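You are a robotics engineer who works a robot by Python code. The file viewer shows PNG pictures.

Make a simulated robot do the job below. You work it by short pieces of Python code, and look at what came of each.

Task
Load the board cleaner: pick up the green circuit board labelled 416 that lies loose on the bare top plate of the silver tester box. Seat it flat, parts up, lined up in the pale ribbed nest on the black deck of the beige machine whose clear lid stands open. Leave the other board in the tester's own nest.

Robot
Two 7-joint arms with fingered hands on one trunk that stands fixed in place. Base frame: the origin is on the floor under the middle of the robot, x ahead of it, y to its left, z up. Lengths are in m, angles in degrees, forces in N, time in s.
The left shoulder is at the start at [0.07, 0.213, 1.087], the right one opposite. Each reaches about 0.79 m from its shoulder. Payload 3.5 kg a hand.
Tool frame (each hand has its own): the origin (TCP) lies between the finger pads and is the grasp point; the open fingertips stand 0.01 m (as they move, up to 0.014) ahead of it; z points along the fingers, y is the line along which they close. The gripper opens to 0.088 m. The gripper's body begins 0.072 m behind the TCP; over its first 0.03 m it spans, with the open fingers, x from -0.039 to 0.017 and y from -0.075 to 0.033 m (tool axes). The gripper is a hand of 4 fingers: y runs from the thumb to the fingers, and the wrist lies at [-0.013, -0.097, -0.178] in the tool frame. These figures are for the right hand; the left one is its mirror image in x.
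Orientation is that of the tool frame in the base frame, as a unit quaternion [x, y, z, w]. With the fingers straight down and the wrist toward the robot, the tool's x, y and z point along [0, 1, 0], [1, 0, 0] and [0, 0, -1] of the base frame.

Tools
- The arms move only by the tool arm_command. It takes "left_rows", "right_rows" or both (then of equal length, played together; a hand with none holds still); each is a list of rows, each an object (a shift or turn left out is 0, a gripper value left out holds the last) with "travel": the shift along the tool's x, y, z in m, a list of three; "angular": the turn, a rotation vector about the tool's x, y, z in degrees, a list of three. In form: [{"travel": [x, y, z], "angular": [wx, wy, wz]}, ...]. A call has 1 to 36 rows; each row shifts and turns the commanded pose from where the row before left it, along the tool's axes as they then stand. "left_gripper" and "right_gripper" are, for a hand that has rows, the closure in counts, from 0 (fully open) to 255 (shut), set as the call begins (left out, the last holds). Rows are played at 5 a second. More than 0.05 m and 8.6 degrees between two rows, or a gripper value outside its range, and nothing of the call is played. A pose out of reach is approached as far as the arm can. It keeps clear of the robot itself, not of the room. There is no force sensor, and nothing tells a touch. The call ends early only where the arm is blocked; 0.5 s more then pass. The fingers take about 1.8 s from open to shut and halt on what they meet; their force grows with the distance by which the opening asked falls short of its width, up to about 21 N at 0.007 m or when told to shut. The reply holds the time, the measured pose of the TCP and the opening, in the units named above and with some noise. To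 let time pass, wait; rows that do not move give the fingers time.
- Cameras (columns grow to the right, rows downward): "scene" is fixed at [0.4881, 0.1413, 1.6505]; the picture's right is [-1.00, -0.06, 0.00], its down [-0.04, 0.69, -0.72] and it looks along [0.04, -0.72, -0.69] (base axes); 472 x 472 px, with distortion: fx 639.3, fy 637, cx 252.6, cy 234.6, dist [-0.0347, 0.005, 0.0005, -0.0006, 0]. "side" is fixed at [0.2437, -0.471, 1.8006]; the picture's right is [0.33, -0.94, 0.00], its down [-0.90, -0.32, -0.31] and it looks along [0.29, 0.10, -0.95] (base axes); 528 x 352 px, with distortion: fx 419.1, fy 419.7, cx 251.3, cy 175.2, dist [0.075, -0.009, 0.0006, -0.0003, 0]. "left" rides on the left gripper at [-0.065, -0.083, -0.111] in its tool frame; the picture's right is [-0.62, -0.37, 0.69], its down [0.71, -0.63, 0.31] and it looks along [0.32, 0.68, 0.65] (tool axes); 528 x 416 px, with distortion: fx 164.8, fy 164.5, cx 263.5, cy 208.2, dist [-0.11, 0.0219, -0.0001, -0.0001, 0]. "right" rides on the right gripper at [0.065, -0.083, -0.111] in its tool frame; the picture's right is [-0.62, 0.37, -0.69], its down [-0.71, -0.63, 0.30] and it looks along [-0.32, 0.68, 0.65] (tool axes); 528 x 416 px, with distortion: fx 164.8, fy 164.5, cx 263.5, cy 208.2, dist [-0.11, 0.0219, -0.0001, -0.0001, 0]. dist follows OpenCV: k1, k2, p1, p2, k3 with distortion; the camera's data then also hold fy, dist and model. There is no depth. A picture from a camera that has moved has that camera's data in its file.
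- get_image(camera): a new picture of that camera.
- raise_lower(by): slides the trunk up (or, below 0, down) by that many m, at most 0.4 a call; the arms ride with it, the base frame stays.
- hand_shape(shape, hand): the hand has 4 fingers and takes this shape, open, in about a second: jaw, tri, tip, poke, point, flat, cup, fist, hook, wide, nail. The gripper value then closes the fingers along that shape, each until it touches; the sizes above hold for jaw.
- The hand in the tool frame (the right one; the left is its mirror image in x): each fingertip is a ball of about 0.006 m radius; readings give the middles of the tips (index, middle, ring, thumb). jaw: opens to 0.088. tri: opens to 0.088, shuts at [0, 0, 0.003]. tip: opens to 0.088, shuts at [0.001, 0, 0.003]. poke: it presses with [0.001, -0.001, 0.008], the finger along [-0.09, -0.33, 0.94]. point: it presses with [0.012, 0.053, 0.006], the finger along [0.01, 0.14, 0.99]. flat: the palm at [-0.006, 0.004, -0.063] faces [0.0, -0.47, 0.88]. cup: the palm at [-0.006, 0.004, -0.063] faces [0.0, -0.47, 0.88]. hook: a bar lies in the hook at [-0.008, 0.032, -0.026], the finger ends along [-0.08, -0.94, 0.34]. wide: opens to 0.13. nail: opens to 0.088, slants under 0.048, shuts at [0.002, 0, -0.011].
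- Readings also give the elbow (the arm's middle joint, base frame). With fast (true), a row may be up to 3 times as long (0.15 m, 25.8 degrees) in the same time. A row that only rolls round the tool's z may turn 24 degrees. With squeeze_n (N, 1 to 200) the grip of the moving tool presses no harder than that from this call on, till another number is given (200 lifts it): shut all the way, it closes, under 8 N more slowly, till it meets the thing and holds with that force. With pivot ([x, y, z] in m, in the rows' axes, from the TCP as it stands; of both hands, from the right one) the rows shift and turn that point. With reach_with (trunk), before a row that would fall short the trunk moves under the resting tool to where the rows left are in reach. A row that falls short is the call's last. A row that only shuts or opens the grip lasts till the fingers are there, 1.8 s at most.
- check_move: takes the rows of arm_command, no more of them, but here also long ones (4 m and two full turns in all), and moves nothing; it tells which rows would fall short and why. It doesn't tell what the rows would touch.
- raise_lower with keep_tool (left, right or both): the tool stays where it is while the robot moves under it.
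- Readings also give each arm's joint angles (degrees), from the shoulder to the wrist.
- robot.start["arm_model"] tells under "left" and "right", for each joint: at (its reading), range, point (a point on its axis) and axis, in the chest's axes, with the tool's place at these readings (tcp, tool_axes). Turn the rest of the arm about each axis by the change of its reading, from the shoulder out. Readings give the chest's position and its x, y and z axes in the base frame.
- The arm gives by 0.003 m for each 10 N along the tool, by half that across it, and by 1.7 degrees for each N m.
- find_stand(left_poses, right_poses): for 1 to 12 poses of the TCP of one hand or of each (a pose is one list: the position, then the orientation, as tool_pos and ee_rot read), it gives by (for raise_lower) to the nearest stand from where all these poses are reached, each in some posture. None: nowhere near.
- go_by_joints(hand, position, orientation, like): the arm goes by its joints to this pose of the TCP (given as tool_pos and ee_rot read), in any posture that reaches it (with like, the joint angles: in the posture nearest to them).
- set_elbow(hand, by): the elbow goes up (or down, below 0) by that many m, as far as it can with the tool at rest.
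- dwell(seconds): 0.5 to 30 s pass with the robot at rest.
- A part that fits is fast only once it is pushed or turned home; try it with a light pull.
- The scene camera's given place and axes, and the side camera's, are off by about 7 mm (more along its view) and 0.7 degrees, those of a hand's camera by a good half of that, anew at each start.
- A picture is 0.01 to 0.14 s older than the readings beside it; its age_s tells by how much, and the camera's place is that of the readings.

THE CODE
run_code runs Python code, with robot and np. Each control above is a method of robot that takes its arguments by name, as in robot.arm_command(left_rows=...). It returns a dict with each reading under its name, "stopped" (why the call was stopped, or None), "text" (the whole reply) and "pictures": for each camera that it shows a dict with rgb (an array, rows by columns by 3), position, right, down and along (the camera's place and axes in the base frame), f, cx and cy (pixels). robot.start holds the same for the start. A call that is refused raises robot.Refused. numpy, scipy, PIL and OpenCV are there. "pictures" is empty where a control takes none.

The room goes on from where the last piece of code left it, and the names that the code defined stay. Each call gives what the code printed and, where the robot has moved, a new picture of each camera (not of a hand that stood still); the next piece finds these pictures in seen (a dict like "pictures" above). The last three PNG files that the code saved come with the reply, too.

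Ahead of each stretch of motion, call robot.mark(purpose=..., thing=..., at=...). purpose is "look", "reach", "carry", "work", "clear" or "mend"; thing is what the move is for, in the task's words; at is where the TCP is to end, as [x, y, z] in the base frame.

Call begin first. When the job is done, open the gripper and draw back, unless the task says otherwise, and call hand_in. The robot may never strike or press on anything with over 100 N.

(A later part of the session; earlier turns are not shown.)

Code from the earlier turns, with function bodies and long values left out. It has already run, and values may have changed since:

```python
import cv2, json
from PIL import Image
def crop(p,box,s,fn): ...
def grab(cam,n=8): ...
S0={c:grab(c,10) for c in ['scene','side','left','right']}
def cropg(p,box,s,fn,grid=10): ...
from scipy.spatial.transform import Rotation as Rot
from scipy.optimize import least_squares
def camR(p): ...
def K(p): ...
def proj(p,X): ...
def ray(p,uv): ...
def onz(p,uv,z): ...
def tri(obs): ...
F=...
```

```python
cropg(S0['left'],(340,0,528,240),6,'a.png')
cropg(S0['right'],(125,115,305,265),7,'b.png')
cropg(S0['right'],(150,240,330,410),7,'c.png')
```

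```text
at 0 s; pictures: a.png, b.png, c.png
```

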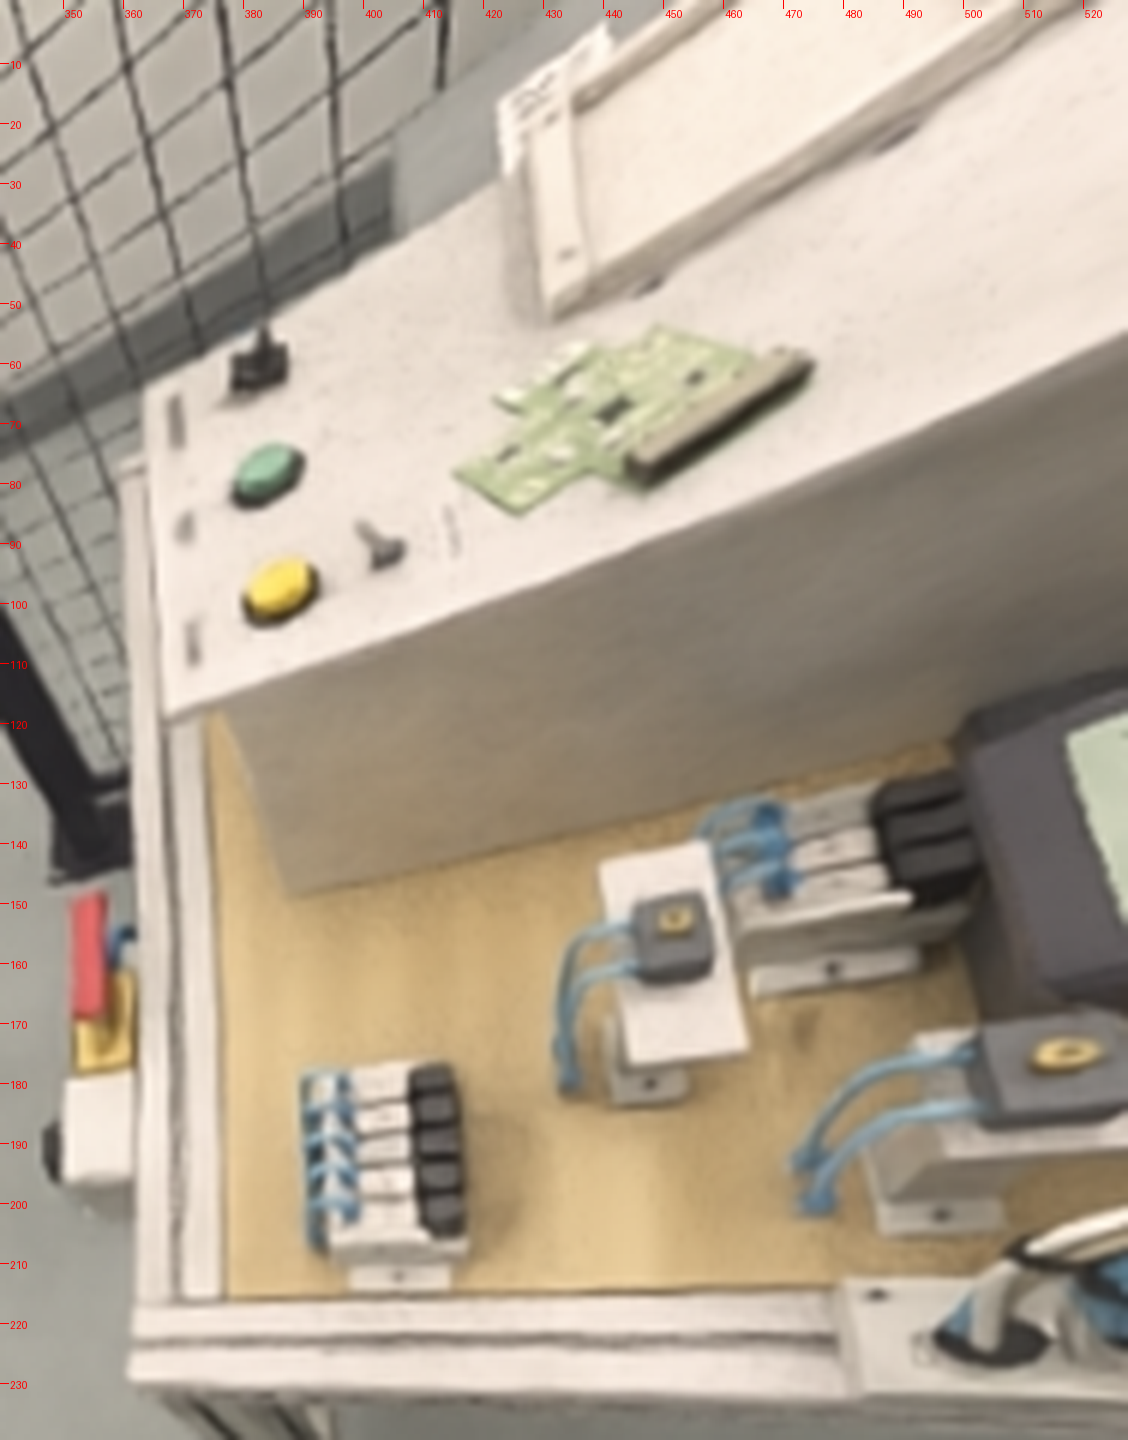

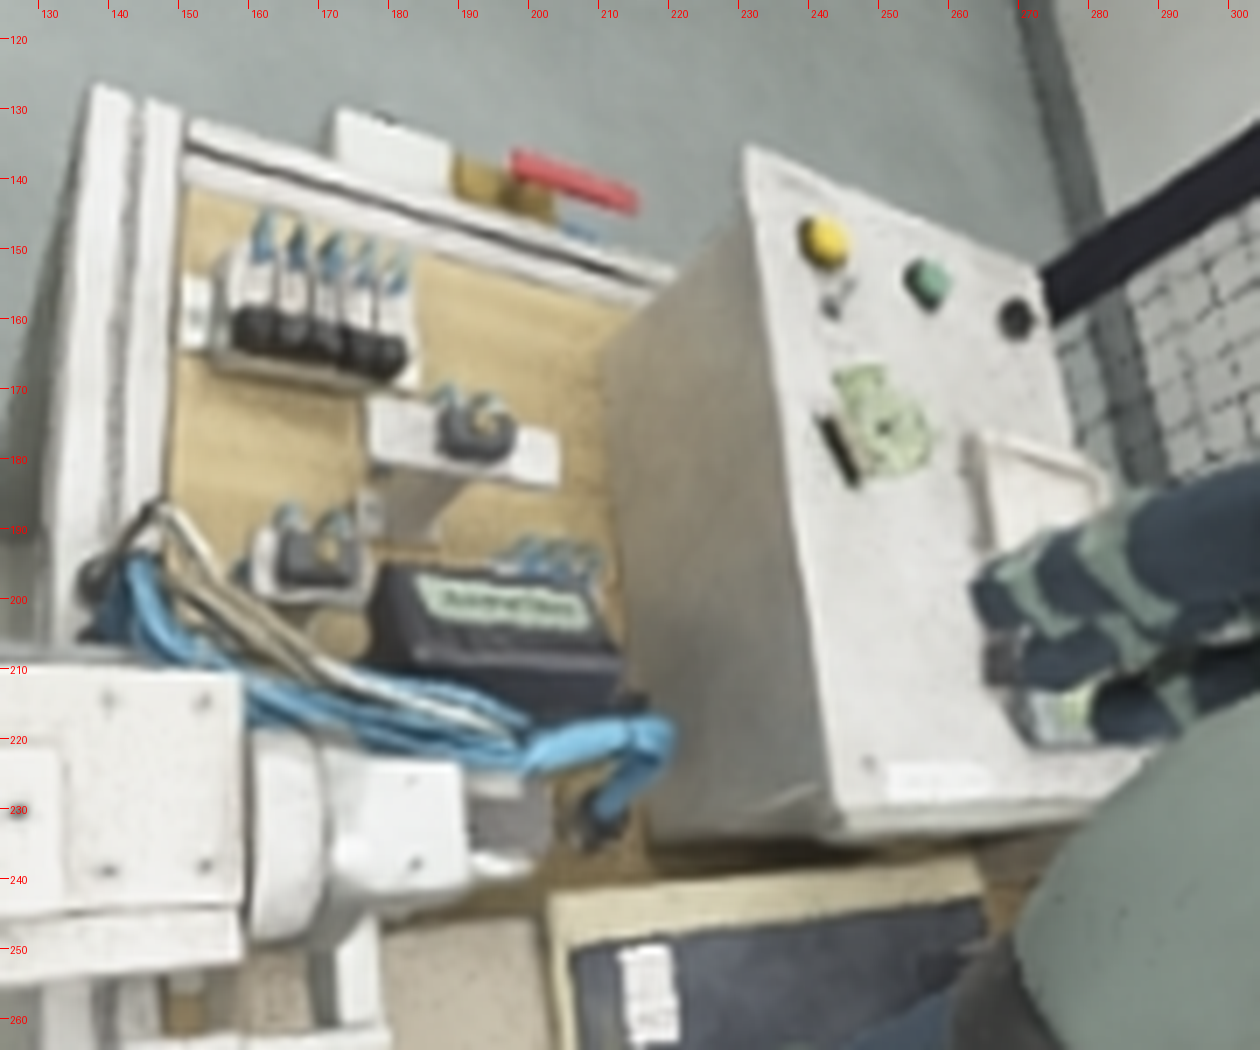

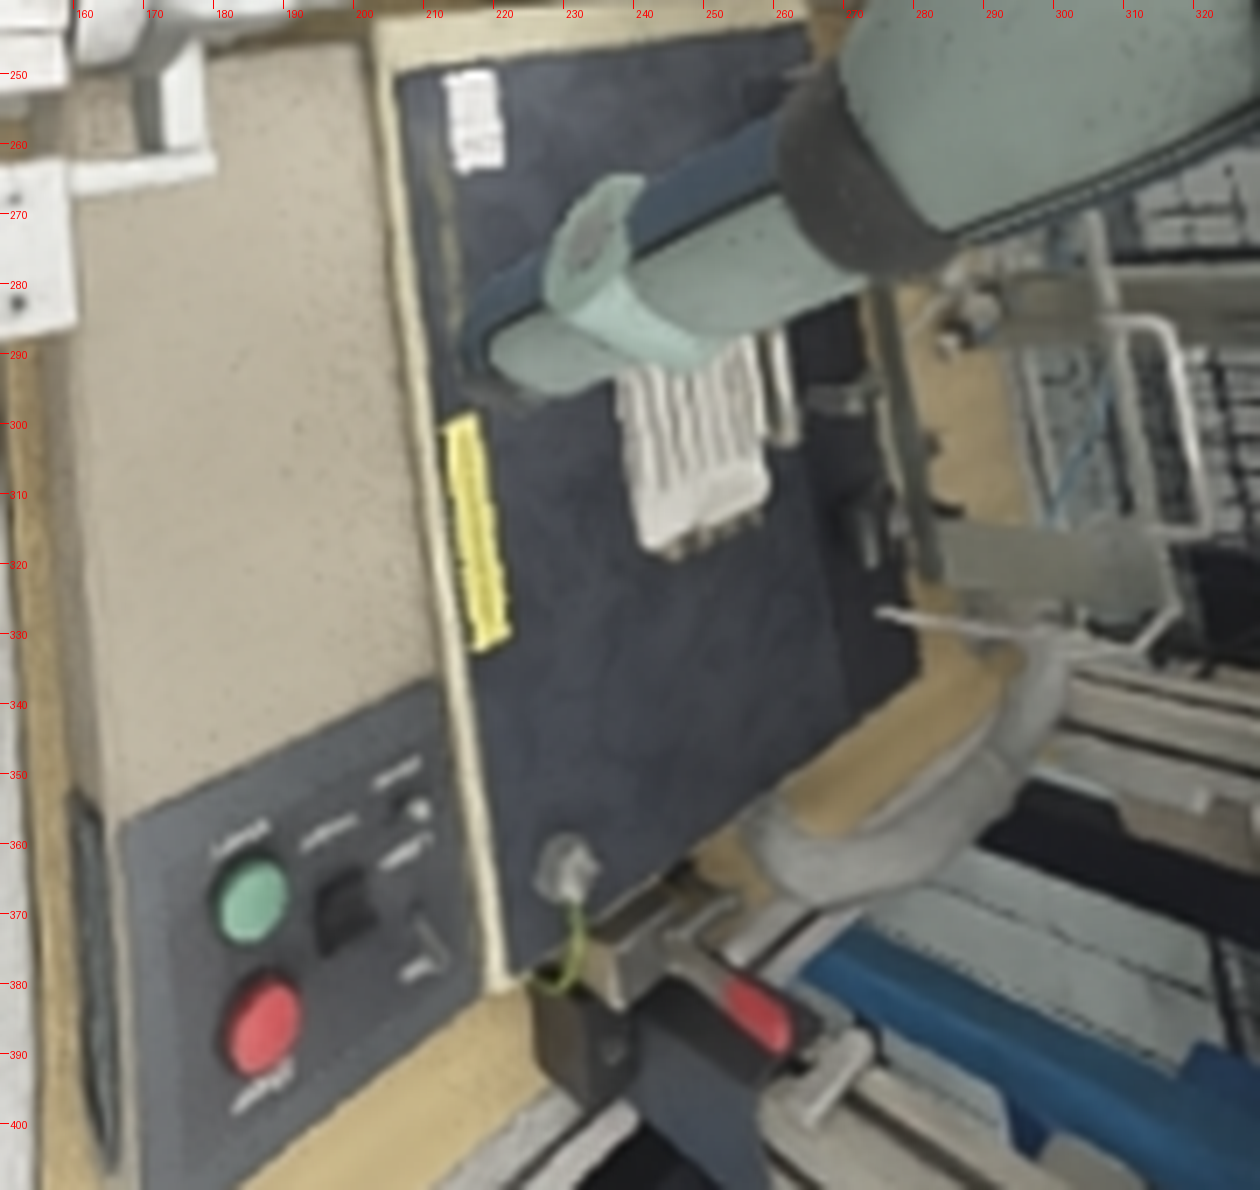

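```python
cropg(S0['scene'],(0,240,260,472),5,'a.png')
cropg(S0['scene'],(230,160,472,400),5,'b.png')
cropg(S0['side'],(160,25,420,220),5,'c.png')
```

```text
at 0 s; pictures: a.png, b.png, c.png
```

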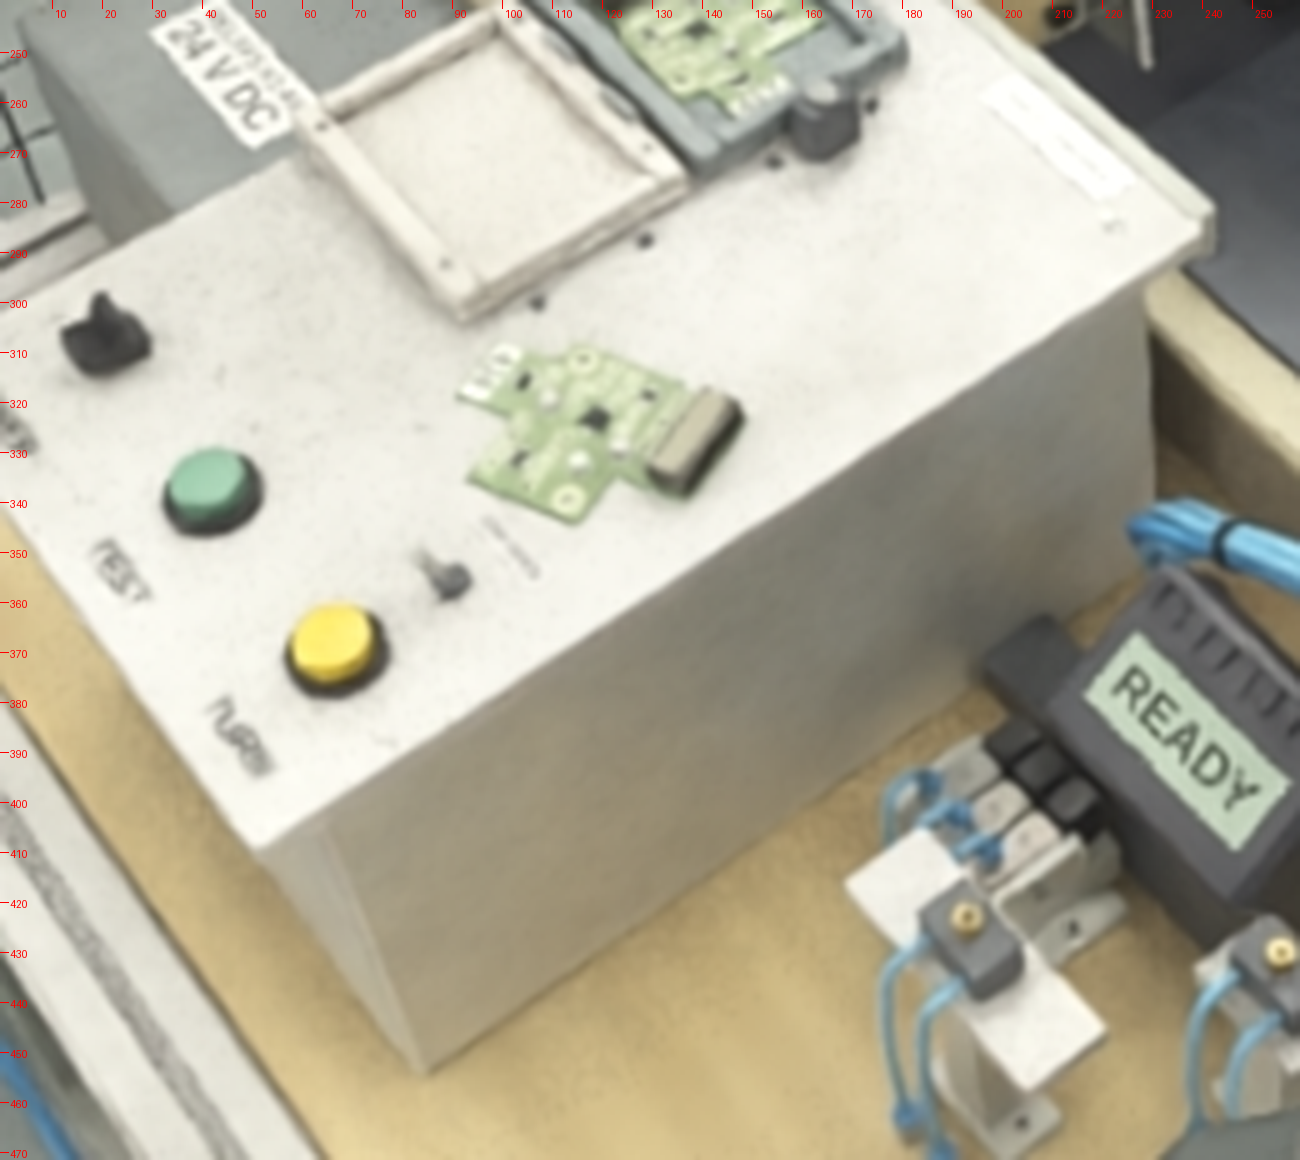

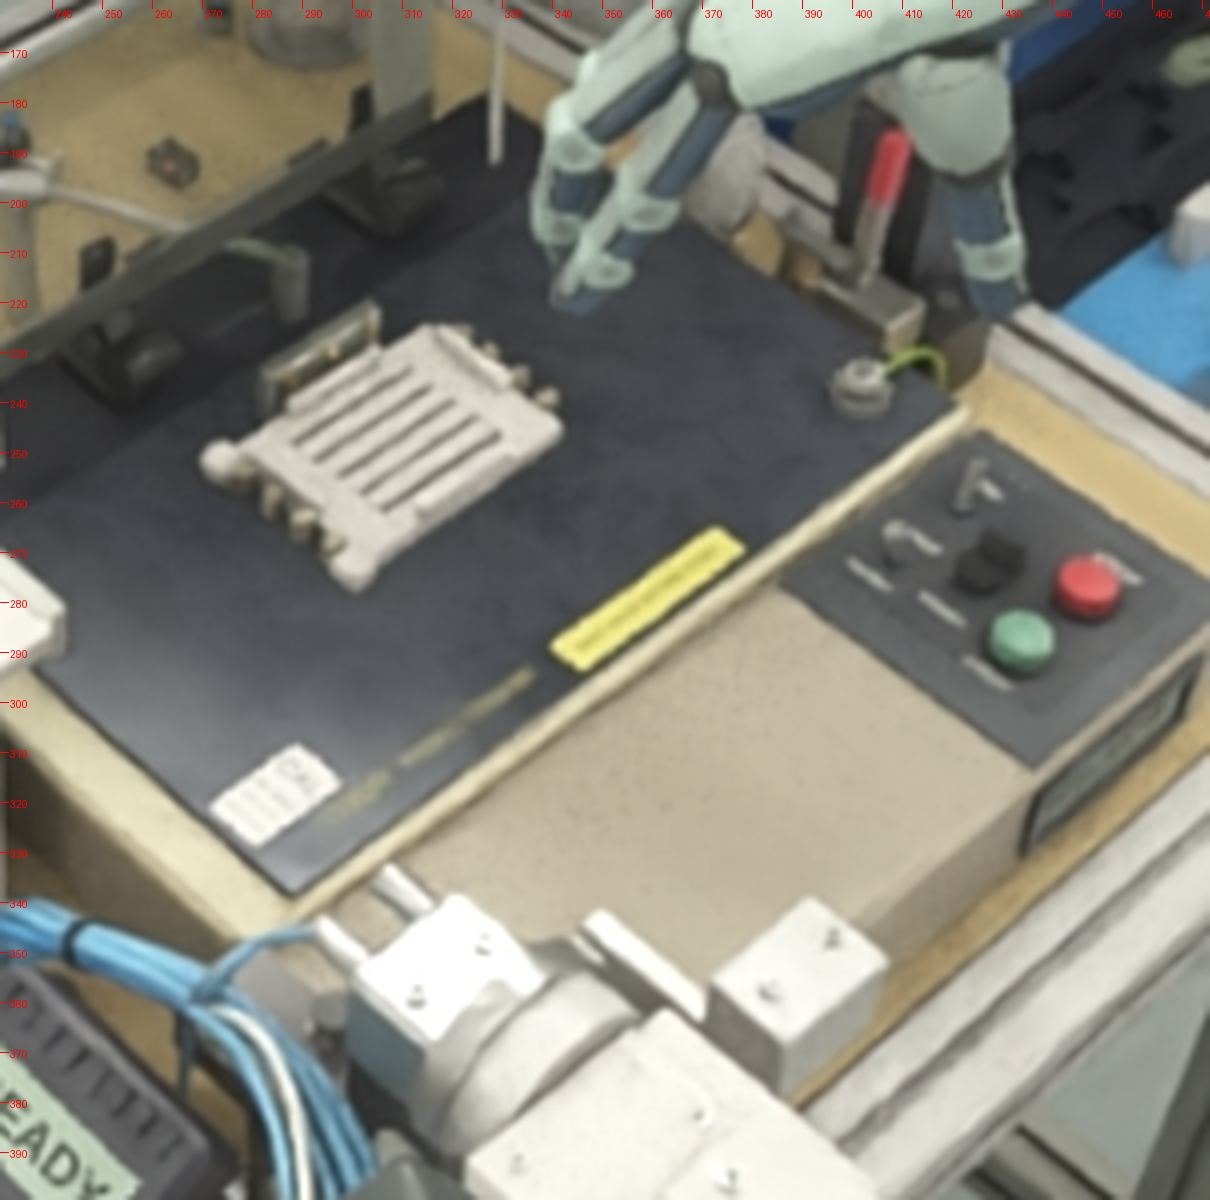

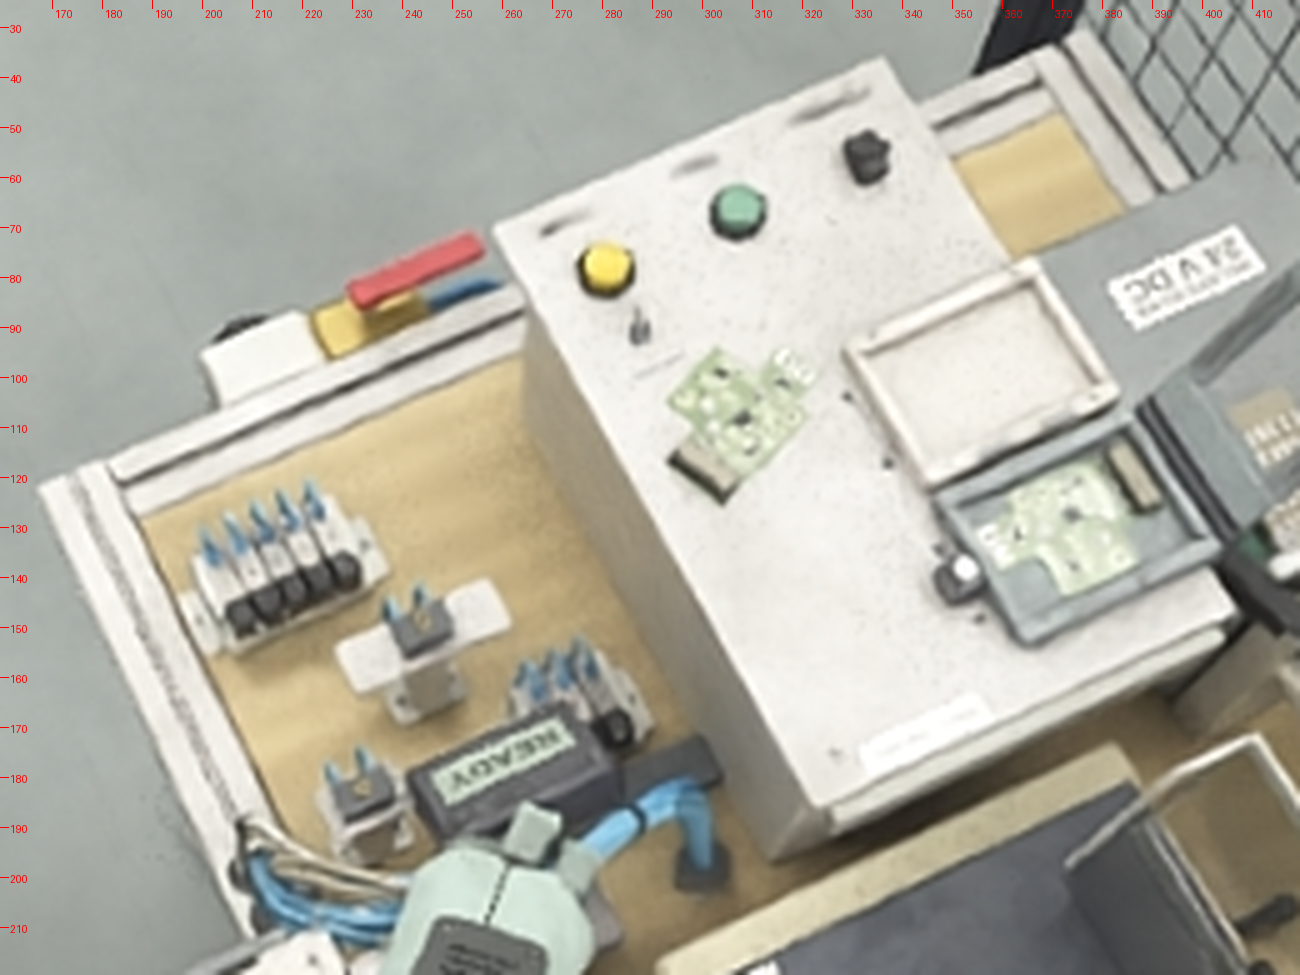

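```python
cropg(S0['side'],(280,170,500,352),6,'a.png')
def Tpose(r,h): return np.array(r[h+'_tool_pos']),Rot.from_quat(r[h+'_ee_rot']).as_matrix()
st=robot.start
from PIL import ImageDraw
def overlay(p,box,s,pts,fn,rad=None,col='red'):
    im=cropg(p,box,s,None); d=ImageDraw.Draw(im)
    for X in pts:
        u=proj(p,X)[0]; x=(u[0]-box[0]+.5)*s; y=(u[1]-box[1]+.5)*s
        rr=2 if rad is None else rad*p['f']/((np.array(X)-p['position'])@p['along'])*s
        d.ellipse([x-rr,y-rr,x+rr,y+rr],outline=col)
    im.save(fn)
pl,Rl=Tpose(st,'left'); pr,Rr=Tpose(st,'right')
overlay(S0['side'],(20,0,110,90),10,[pl+Rl@t for t in np.array(st['left_fingertips'])],'b.png',.006)
overlay(S0['scene'],(320,160,450,240),9,[pr+Rr@t for t in np.array(st['right_fingertips'])],'c.png',.006)
```

```text
at 0 s; pictures: a.png, b.png, c.png
```

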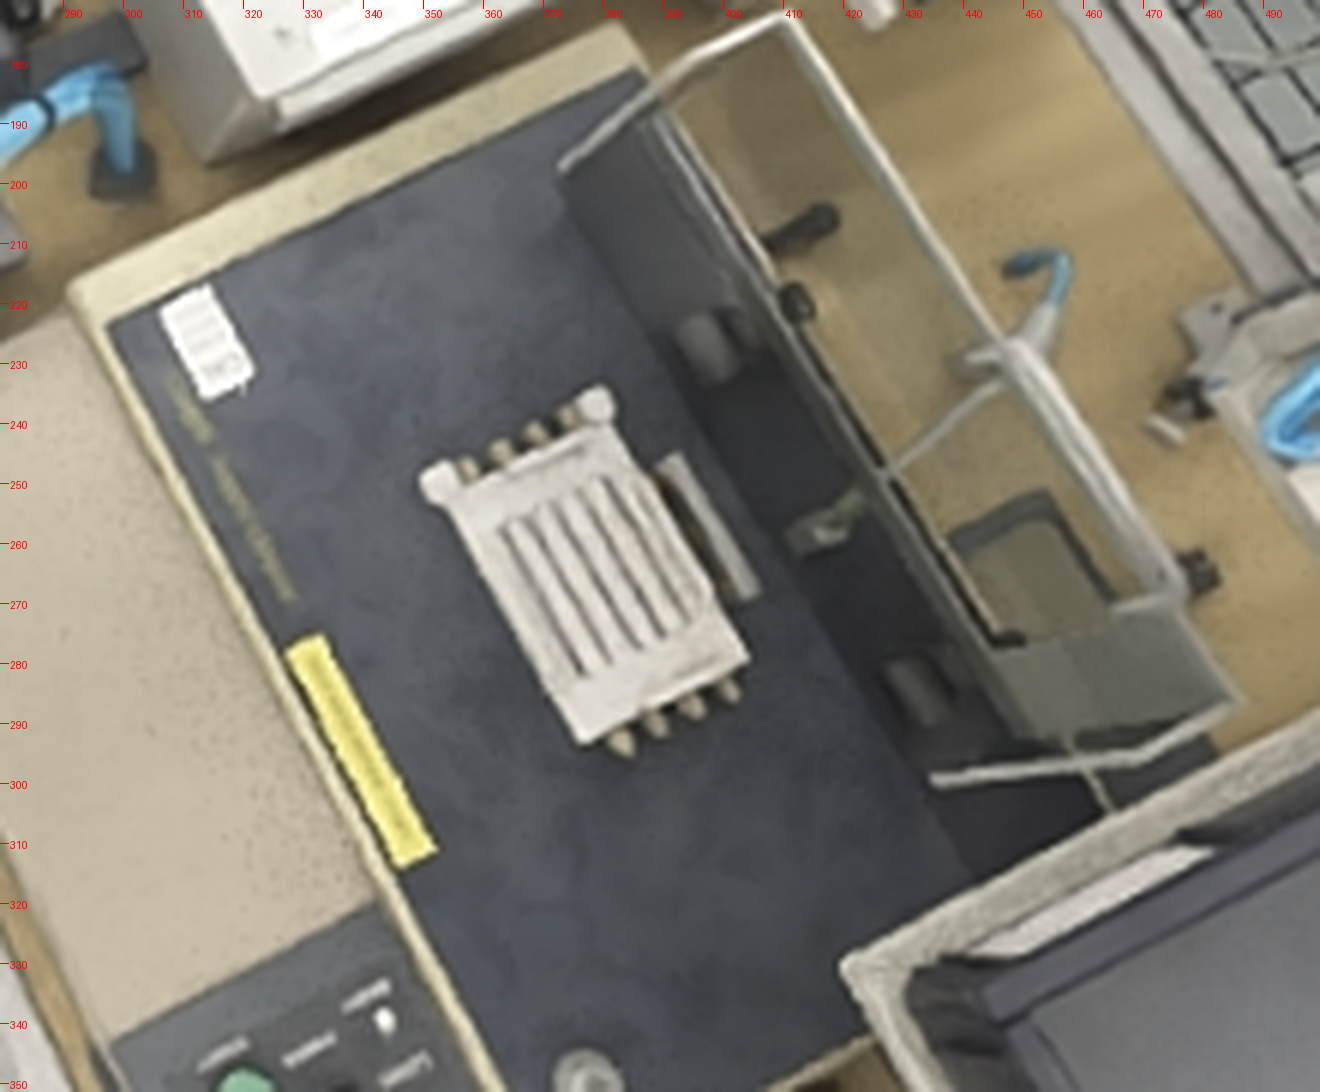

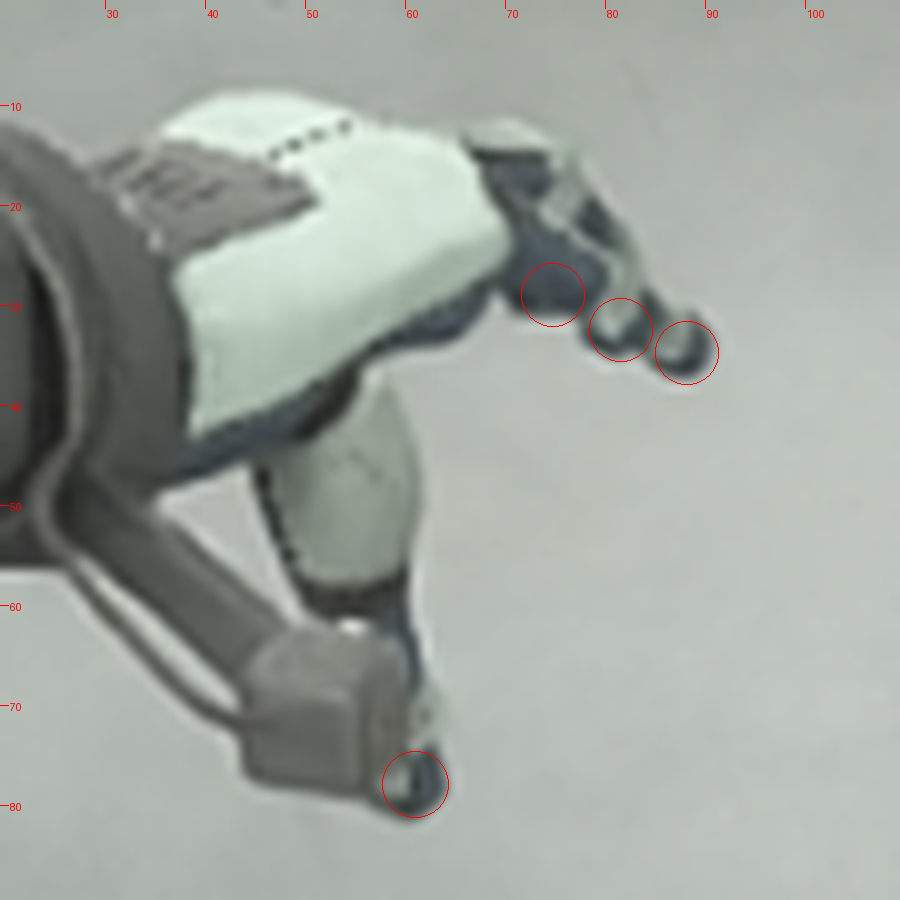

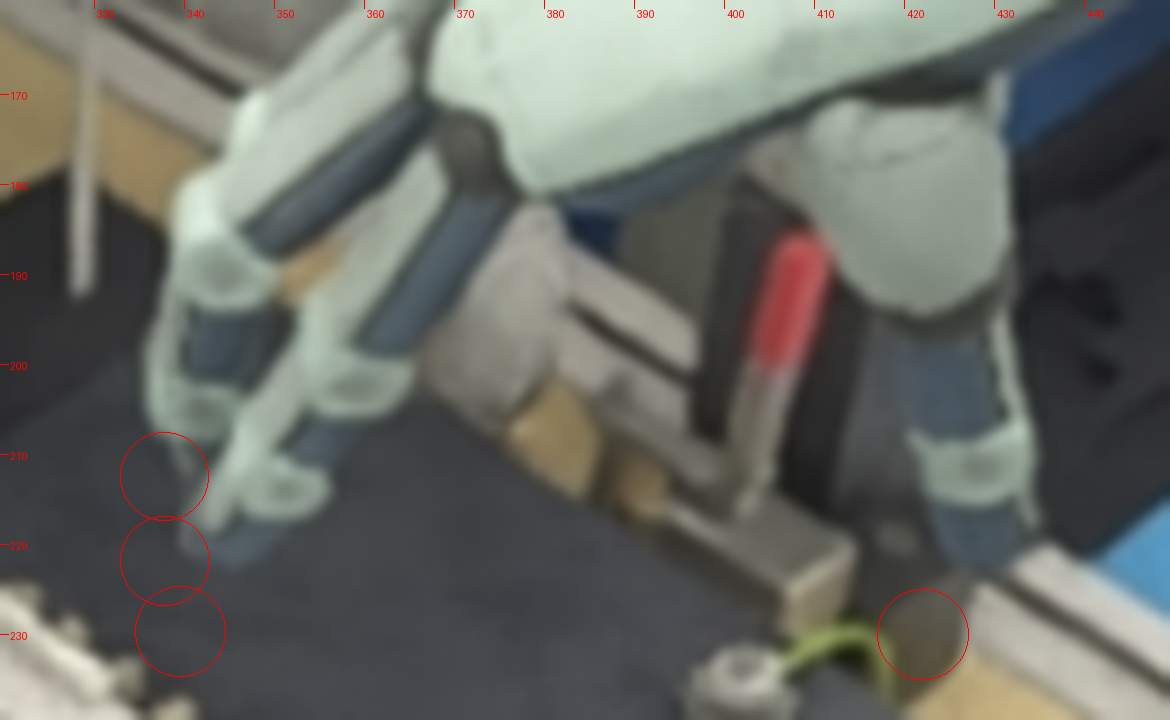

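```python
V={c+'0':(c,S0[c]) for c in S0}
def px(box0,s,X,Y): return (box0[0]+X/s-.5, box0[1]+Y/s-.5)
L0=lambda X,Y:px((340,0),6,X,Y); R0a=lambda X,Y:px((125,115),7,X,Y); R0b=lambda X,Y:px((150,240),7,X,Y)
Sa=lambda X,Y:px((0,240),5,X,Y); Sb=lambda X,Y:px((230,160),5,X,Y); Da=lambda X,Y:px((160,25),5,X,Y); Db=lambda X,Y:px((280,170),6,X,Y)
OBS={k:{c+'0':uv for c,uv in v.items()} for k,v in F.items()}
def add(k,**kw): OBS.setdefault(k,{}).update(kw)
add('boxc1',scene0=Sa(260,850),side0=Da(493,228),left0=L0(165,722),right0=R0a(747,144))
add('boxc2',side0=Da(882,56),left0=L0(142,390))
add('ybtn',scene0=Sa(332,636),side0=Da(606,265),left0=L0(280,585),right0=R0a(826,240))
add('gbtn',scene0=Sa(206,479),side0=Da(738,206),left0=L0(267,468),right0=R0a(930,281))
add('dot2',scene0=Sa(645,240),side0=Da(888,463),left0=L0(897,137))
add('screw',scene0=Sa(1112,226),side0=Da(836,753),right0=R0a(869,764))
add('brass1',scene0=Sa(967,916),side0=Da(423,621),left0=L0(676,918),right0=R0a(487,420))
add('brass2',scene0=Sa(1280,952),side0=Da(363,789),left0=L0(1067,1052),right0=R0a(328,549))
add('pl1',scene0=Sa(845,884),side0=Da(490,577),left0=L0(599,862),right0=R0a(557,433))
add('pl2',scene0=Sa(1107,1028),side0=Da(354,693),left0=L0(749,1050),right0=R0a(371,457))
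add('pl3',scene0=Sa(1030,1090),side0=Da(333,651),left0=L0(628,1064),right0=R0a(368,397))
add('woodc',side0=Da(141,517),left0=L0(222,1297),right0=R0a(187,186))
add('framec',side0=Da(38,484),left0=L0(128,1380),right0=R0a(95,83))
add('deckc',scene0=Sb(294,896),side0=Db(106,326),right0=R0b(396,74))
add('cal1',scene0=Sb(209,808),side0=Db(208,284),right0=R0b(494,69))
add('cal2',scene0=Sb(254,847),side0=Db(159,308),right0=R0b(445,73))
add('cal3',scene0=Sb(342,783),side0=Db(205,402),right0=R0b(456,172))
add('cal4',scene0=Sb(297,743),side0=Db(256,376),right0=R0b(505,165))
add('y1',scene0=Sb(550,647),side0=Db(322,633),right0=R0b(474,413))
add('y2',scene0=Sb(580,672),side0=Db(285,650),right0=R0b(443,425))
add('y3',scene0=Sb(746,549),side0=Db(401,870),right0=R0b(475,653))
add('y4',scene0=Sb(718,526),side0=Db(438,850),right0=R0b(511,635))
add('gbtn2',scene0=Sb(1022,634),right0=R0b(252,901))
add('rbtn2',scene0=Sb(1088,578),right0=R0b(264,1026))
add('panelc',scene0=Sb(1034,769),side0=Db(108,1043),right0=R0b(120,826))
add('lidtip',scene0=Sb(495,163),side0=Db(932,780),right0=R0b(876,611))
add('lidtip2',scene0=Sa(1147,68),side0=Db(561,167))
add('sA',scene0=Sb(417,996),right0=R0a(411,778))
add('sB',scene0=Sb(484,944),right0=R0a(415,863))
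add('sC',scene0=Sb(833,938),right0=R0b(17,303))
add('sD',scene0=Sb(768,991),right0=R0b(14,198))
KN=[] # view, X, uv, sigma
lt=[pl+Rl@t for t in np.array(st['left_fingertips'])]; rt=[pr+Rr@t for t in np.array(st['right_fingertips'])]
KN+= [('side0',lt[0],(87.6,34.0),.7),('side0',lt[1],(81.0,31.8),.7),('side0',lt[3],(60.6,78.2),.7),
      ('scene0',rt[0],(344.5,217.5),1.3),('scene0',rt[3],(428,218.3),1.3)]
PLANES={'top':['dot','dot2','boxc1','boxc2'],'deck':['cal1','cal2','cal3','cal4','y1','y2','y3','y4','deckc'],'slots':['slot1a','slot1b','slot5a','slot5b'],'bd':['b_corner1','b_corner2']}
CAMS=['scene','side','left','right']
CAL={c:np.zeros(6) for c in CAMS}
def corr(p,d):
    q=dict(p); M=camR(p); q['position']=p['position']+M.T@d[:3]
    M2=Rot.from_rotvec(d[3:]).as_matrix().T@M; q['right'],q['down'],q['along']=M2; return q
PT={}; VD={}
def BA(verbose=True):
    global CAL,PT,VD
    names=[k for k in OBS if len(OBS[k])>=2]
    hv=[v for v in V if V[v][0] in('left','right')]
    X0=np.array([PT[k] if k in PT else tri([(corr(V[v][1],CAL[V[v][0]]),uv) for v,uv in OBS[k].items()])[0] for k in names])
    def unpack(x):
        cal={c:x[6*i:6*i+6] for i,c in enumerate(CAMS)}; o=24
        vd={v:x[o+6*i:o+6*i+6] for i,v in enumerate(hv)}; o+=6*len(hv)
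        return cal,vd,x[o:].reshape(-1,3)
    idx={v:[i for i,k in enumerate(names) if v in OBS[k]] for v in V}
    uvs={v:np.array([OBS[names[i]][v] for i in idx[v]]) for v in V}
    def views(cal,vd): return {v:corr(V[v][1],cal[V[v][0]]+vd.get(v,0)) for v in V}
    def res(x):
        cal,vd,X=unpack(x); W=views(cal,vd); r=[]
        for v in V:
            if idx[v]: r.append(((proj(W[v],X[idx[v]])-uvs[v])/.4).ravel())
        for v,Xk,uv,s in KN: r.append((proj(W[v],Xk)[0]-uv)/s)
        for c in CAMS:
            k=1 if c in('scene','side') else .6
            r.append(cal[c]/(k*np.array([.005,.005,.008,.009,.009,.009])))
        for v in hv: r.append(vd[v]/np.array([.0005]*3+[.002]*3))
        for pn,l in PLANES.items():
            z=X[[names.index(k) for k in l if k in names],2]; r.append((z-z.mean())/.0005)
        return np.concatenate(r)
    x0=np.concatenate([CAL[c] for c in CAMS]+[VD.get(v,np.zeros(6)) for v in hv]+[X0.ravel()])
    s=least_squares(res,x0,loss='soft_l1',f_scale=1.5,x_scale=.005,max_nfev=60)
    CAL,VD,X=unpack(s.x); PT=dict(zip(names,X)); W=views(CAL,VD)
    cov=np.linalg.inv(s.jac.T@s.jac); sd=np.sqrt(np.diag(cov))[24+6*len(hv):].reshape(-1,3)
    if verbose:
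        for c in CAMS: print(c,CAL[c][:3]*1000,np.degrees(CAL[c][3:]))
        for v in hv: print(v,VD[v][:3]*1000,np.degrees(VD[v][3:]))
        for i,k in enumerate(names): print(k,X[i],(sd[i]*1000).round(1),{v:tuple((proj(W[v],X[i])[0]-uv).round(1).tolist()) for v,uv in OBS[k].items()})
        for v,Xk,uv,sg in KN: print(v,(proj(W[v],Xk)[0]-uv).round(1))
    return W
W=BA()
```

```text
scene [-3.6793  4.5903  1.9225] [-0.7429 -0.1949 -0.0257]
side [-0.1953 -1.2483  2.0672] [-0.3336 -0.1754  0.5849]
left [  1.0352  -3.1362 -10.9087] [-0.0109 -0.0477 -0.0611]
right [-0.222   1.8719 -0.1376] [-0.0965  0.2594 -0.0827]
left0 [ 0.028  -0.0718 -0.0655] [-0.0015 -0.0065 -0.0083]
right0 [-0.0062  0.0481 -0.0015] [-0.013   0.0316 -0.0112]
b_corner1 [ 0.7716 -0.4199  0.8625] [3.3 2.4 4.8] {'scene0': (-0.0, -0.0), 'side0': (-0.1, -0.1), 'left0': (0.1, 0.0)}
b_corner2 [ 0.7344 -0.4053  0.8626] [3.  2.3 4.8] {'scene0': (-0.1, 0.0), 'side0': (-0.0, 0.0), 'left0': (0.1, 0.0)}
chip [ 0.7362 -0.4435  0.8649] [3.1 2.6 4.8] {'scene0': (0.0, -0.1), 'side0': (-0.1, 0.0), 'left0': (-0.1, 0.0), 'right0': (0.2, 0.2)}
ic1 [ 0.756  -0.4265  0.8656] [3.2 2.5 4.8] {'scene0': (-0.1, -0.1), 'side0': (-0.1, 0.2), 'left0': (-0.0, 0.0)}
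ic2 [ 0.7616 -0.4567  0.8648] [3.3 2.7 4.8] {'scene0': (0.0, -0.2), 'side0': (-0.0, -0.1), 'left0': (0.1, 0.3)}
ic3 [ 0.7213 -0.4525  0.8656] [3.  2.7 4.8] {'scene0': (0.2, 0.2), 'side0': (0.2, -0.3), 'left0': (-0.0, -0.1)}
dot [ 0.765  -0.4892  0.8629] [3.3 2.9 4.8] {'scene0': (0.1, -0.0), 'side0': (0.1, 0.1), 'left0': (-0.1, -0.0)}
slot1a [ 0.4461 -0.6786  0.7712] [2.  4.6 5.8] {'scene0': (-0.1, 0.1), 'side0': (0.0, 0.2)}
slot1b [ 0.4013 -0.7225  0.7711] [2.1 5.  5.8] {'scene0': (-0.1, -0.1), 'side0': (-0.1, 0.1)}
slot5a [ 0.48   -0.7118  0.7711] [2.2 4.9 5.8] {'scene0': (0.2, -0.0), 'side0': (0.0, -0.2)}
slot5b [ 0.4349 -0.7563  0.7712] [2.1 5.3 5.8] {'scene0': (-0.0, 0.1), 'side0': (0.0, 0.0)}
boxc1 [ 0.798  -0.2918  0.8628] [3.5 1.6 4.8] {'scene0': (-0.3, -0.0), 'side0': (-0.7, 0.2), 'left0': (0.1, -1.3), 'right0': (-0.5, 0.2)}
boxc2 [ 0.9587 -0.4524  0.8628] [5.  2.8 4.8] {'side0': (-0.0, -0.1), 'left0': (0.1, 0.0)}
ybtn [ 0.7926 -0.3555  0.8714] [3.5 2.  4.8] {'scene0': (0.3, 0.4), 'side0': (0.2, -0.1), 'left0': (-0.2, -0.3), 'right0': (0.5, 0.0)}
gbtn [ 0.8457 -0.4083  0.8708] [4.  2.4 4.9] {'scene0': (0.3, 0.3), 'side0': (0.2, 0.0), 'left0': (-0.5, -0.2), 'right0': (0.5, 0.1)}
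dot2 [ 0.7364 -0.5177  0.8629] [3.1 3.1 4.8] {'scene0': (-0.1, -0.1), 'side0': (-0.1, 0.1), 'left0': (0.1, 0.1)}
screw [ 0.5865 -0.5349  0.8605] [2.1 3.2 4.7] {'scene0': (0.1, -0.0), 'side0': (0.2, 0.0), 'right0': (-0.1, -0.3)}
brass1 [ 0.6099 -0.3195  0.7992] [2.1 1.8 5.2] {'scene0': (0.1, 0.0), 'side0': (-0.1, -0.3), 'left0': (0.0, 0.0), 'right0': (0.2, 0.2)}
brass2 [ 0.5185 -0.3195  0.7884] [1.6 1.8 5.2] {'scene0': (0.2, 0.1), 'side0': (0.1, -0.2), 'left0': (0.0, 0.0), 'right0': (0.2, 0.0)}
pl1 [ 0.6518 -0.3412  0.7759] [2.5 2.  5.6] {'scene0': (-0.2, -0.4), 'side0': (-0.3, 0.1), 'left0': (-0.1, 0.3), 'right0': (-0.0, 0.2)}
pl2 [ 0.5677 -0.2977  0.7785] [1.9 1.8 5.5] {'scene0': (0.0, 0.0), 'side0': (0.5, 0.2), 'left0': (-0.0, -0.1), 'right0': (-0.5, -0.5)}
pl3 [ 0.5883 -0.2779  0.7767] [2.  1.6 5.5] {'scene0': (-0.2, 0.2), 'side0': (0.3, -0.6), 'left0': (0.9, 0.1), 'right0': (-0.2, -0.1)}
woodc [ 0.66  -0.126  0.681] [3.2 1.8 7.6] {'side0': (-0.1, 0.2), 'left0': (-0.1, -0.1), 'right0': (0.1, 0.0)}
framec [ 0.6591 -0.0632  0.6846] [3.3 2.2 7.9] {'side0': (-0.0, 0.1), 'left0': (-0.0, -0.1), 'right0': (0.0, -0.0)}
deckc [ 0.4745 -0.5057  0.7632] [1.8 3.1 5.5] {'scene0': (-0.0, -0.2), 'side0': (-0.2, 0.1), 'right0': (0.1, -0.2)}
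cal1 [ 0.5052 -0.5412  0.7633] [1.9 3.4 5.5] {'scene0': (-0.2, -0.1), 'side0': (-0.1, 0.2), 'right0': (-0.3, 0.0)}
cal2 [ 0.4889 -0.5247  0.7633] [1.8 3.3 5.5] {'scene0': (-0.2, 0.1), 'side0': (-0.1, 0.2), 'right0': (0.2, 0.2)}
cal3 [ 0.4586 -0.5543  0.7633] [1.8 3.5 5.5] {'scene0': (0.2, 0.2), 'side0': (0.3, -0.2), 'right0': (0.1, -0.1)}
cal4 [ 0.475  -0.5713  0.7634] [1.9 3.7 5.5] {'scene0': (0.0, 0.1), 'side0': (0.3, 0.1), 'right0': (-0.2, -0.2)}
y1 [ 0.3844 -0.6222  0.7632] [1.9 4.1 5.5] {'scene0': (0.0, -0.1), 'side0': (-0.4, -0.0), 'right0': (0.5, 0.1)}
y2 [ 0.3737 -0.6108  0.7632] [1.9 4.  5.5] {'scene0': (0.2, -0.0), 'side0': (-0.0, -0.1), 'right0': (0.2, -0.2)}
y3 [ 0.3095 -0.6747  0.7633] [2.2 4.6 5.5] {'scene0': (0.1, 0.1), 'side0': (0.1, -0.2), 'right0': (0.0, 0.1)}
y4 [ 0.3205 -0.6861  0.7633] [2.2 4.7 5.5] {'scene0': (-0.6, -0.1), 'side0': (-0.1, 0.1), 'right0': (-0.3, 0.4)}
gbtn2 [ 0.2117 -0.6389  0.7628] [2.8 5.8 7.4] {'scene0': (0.2, 0.1), 'right0': (0.2, -0.1)}
rbtn2 [ 0.1854 -0.6624  0.769 ] [3.2 6.7 8.1] {'scene0': (0.2, 0.1), 'right0': (0.2, -0.1)}
panelc [ 0.2125 -0.5869  0.7496] [2.5 4.  5.8] {'scene0': (-0.2, -0.1), 'side0': (-0.1, 0.1), 'right0': (-0.1, 0.0)}
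lidtip [ 0.403  -0.8428  0.8047] [2.2 6.1 5.8] {'scene0': (0.1, -0.0), 'side0': (0.1, -0.1), 'right0': (-0.1, -0.0)}
lidtip2 [ 0.5879 -0.6595  0.8051] [2.4 4.4 5.6] {'scene0': (0.0, 0.0), 'side0': (0.0, -0.0)}
sA [ 0.44   -0.397   0.8652] [1.4 2.3 4.5] {'scene0': (-0.2, -0.2), 'right0': (-0.4, 0.1)}
sB [ 0.4202 -0.4163  0.8655] [1.4 2.4 4.5] {'scene0': (-0.1, -0.1), 'right0': (-0.3, 0.0)}
sC [ 0.3157 -0.4283  0.8603] [1.6 2.6 4.6] {'scene0': (-0.0, -0.0), 'right0': (-0.0, 0.0)}
sD [ 0.3362 -0.4092  0.8586] [1.5 2.4 4.5] {'scene0': (0.0, 0.0), 'right0': (0.0, -0.0)}
side0 [-0.   0.2]
side0 [-0.   0.1]
side0 [ 0.3 -0.4]
scene0 [0.6 0.1]
scene0 [-0.1 -0.3]
at 0 s; pictures: none, as the robot has not moved
```

```python
def ortho(p,c,ang,half,z,fn=None,res=8000,grid=.01):
    # image right = direction ang (deg), image up = ang+90
    a=np.radians(ang); u=np.array([np.cos(a),np.sin(a),0]); v=np.array([-np.sin(a),np.cos(a),0])
    n=int(2*half*res); g=(np.arange(n)+.5)/res-half
    U,Vv=np.meshgrid(g,-g); X=np.array([c[0],c[1],z])+U[...,None]*u+Vv[...,None]*v
    uv=proj(p,X.reshape(-1,3)).reshape(n,n,2).astype(np.float32)
    im=Image.fromarray(cv2.remap(p['rgb'],uv[...,0],uv[...,1],cv2.INTER_CUBIC)); d=ImageDraw.Draw(im)
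    if grid:
      for k in range(-int(half/grid),int(half/grid)+1):
        t=(k*grid+half)*res; d.line([t,0,t,10],fill='red'); d.text((t+2,10),str(round(k*grid*1000)),fill='red'); d.line([0,t,10,t],fill='red'); d.text((12,t-4),str(round(-k*grid*1000)),fill='red')
        for j in range(-int(half/grid),int(half/grid)+1):
            s=(j*grid+half)*res; d.point([(t,s),(t+1,s),(t,s+1),(t-1,s),(t,s-1)],fill='red')
    if fn: im.save(fn)
    return im
def hcat(ims,fn):
    o=Image.new('RGB',(sum(i.width for i in ims),max(i.height for i in ims))); x=0
    for i in ims: o.paste(i,(x,0)); x+=i.width
    o.save(fn)
d=PT['b_corner1']-PT['b_corner2']; print(np.degrees(np.arctan2(d[1],d[0])))
for a,b in [('slot1a','slot1b'),('slot5a','slot5b'),('y2','y3'),('cal2','y3'),('dot','dot2')]:
    d=PT[a]-PT[b]; print(np.degrees(np.arctan2(d[1],d[0])))
nc=np.mean([PT[k] for k in PLANES['slots']],0); print(nc)
hcat([ortho(W[v],(0.738,-0.442),-21.4,.06,.8635,res=6000) for v in ['scene0','side0']],'a.png')
hcat([ortho(W[v],nc,44.6,.075,nc[2],res=5000) for v in ['scene0','side0']],'b.png')
ortho(W['left0'],(0.738,-0.442),-21.4,.06,.8635,'c.png',res=6000)
```

```text
-21.490434830772486
44.445096684560895
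44.57496729922389
44.88317322358241
39.91051827676098
44.873390304570215
[ 0.4406 -0.7173  0.7712]
at 0 s; pictures: a.png, b.png, c.png
```

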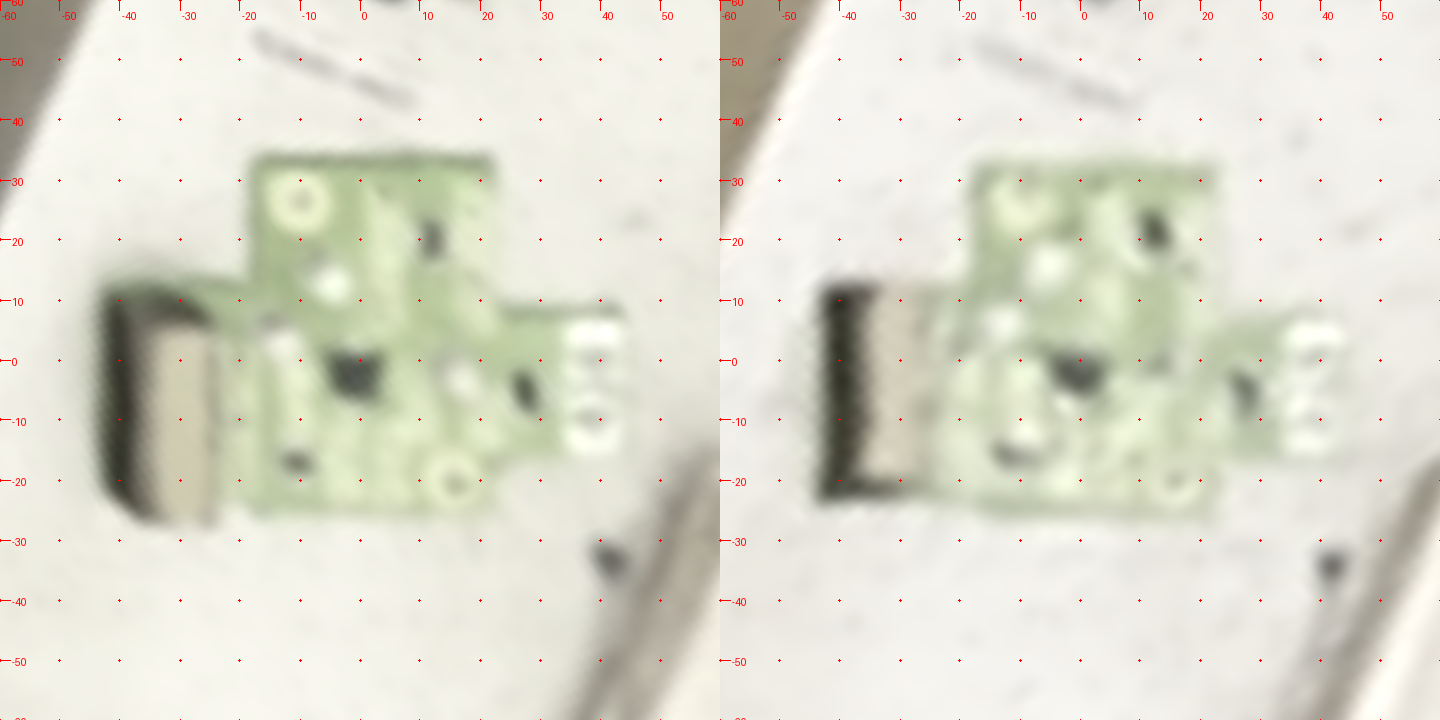

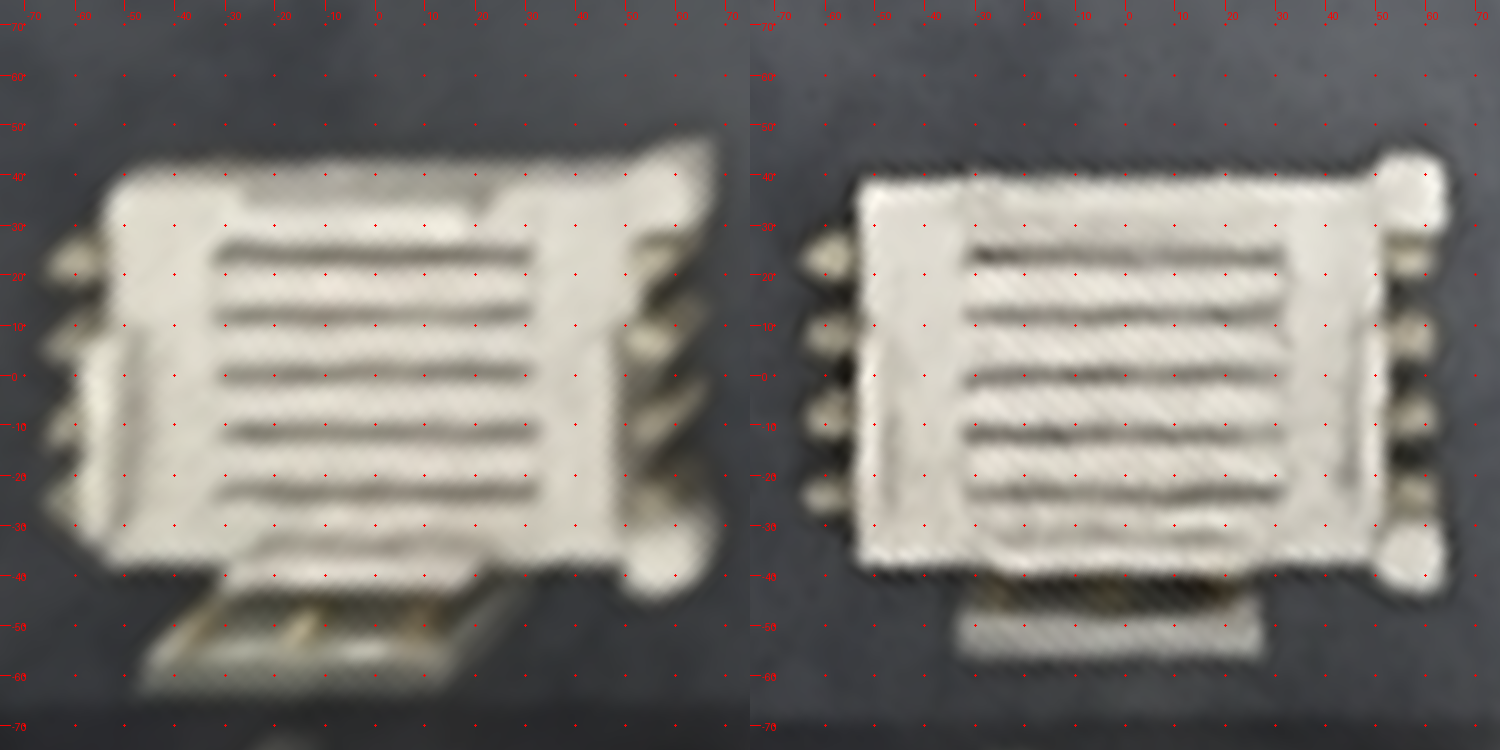

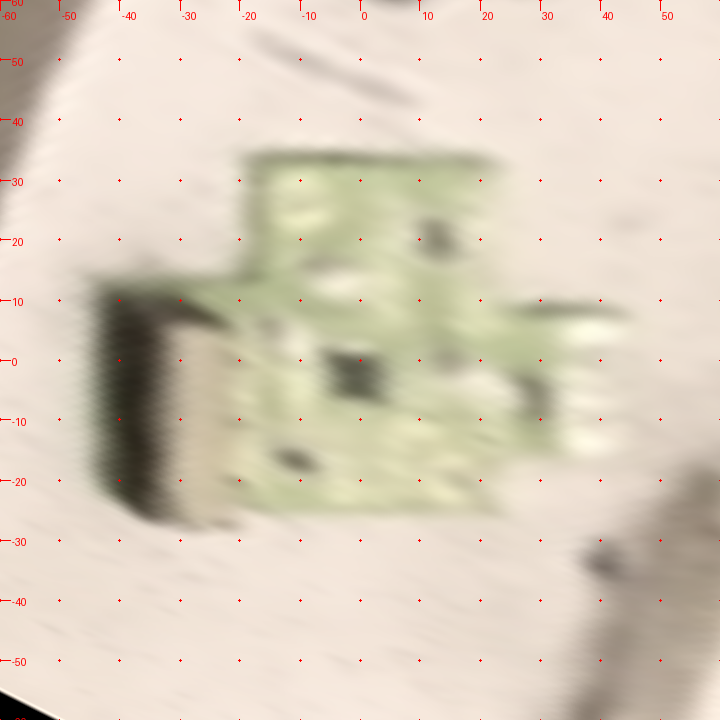

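```python
S1={c:grab(c,20) for c in ['scene','side','left']}
for c in S1: W[c+'0']['rgb']=S1[c]['rgb']
def cropn(p,box,s):
    return cropg(p,box,s,None,grid=5)
hcat([cropn(S1['scene'],(122,310,154,344),22),cropn(S1['scene'],(110,220,144,250),22)],'a.png')
hcat([cropn(S1['left'],(438,50,480,86),18),cropn(S1['side'],(288,106,314,130),26)],'b.png')
cropg(S1['scene'],(300,0,472,250),5,'c.png')
```

```text
at 0 s; pictures: a.png, b.png, c.png
```

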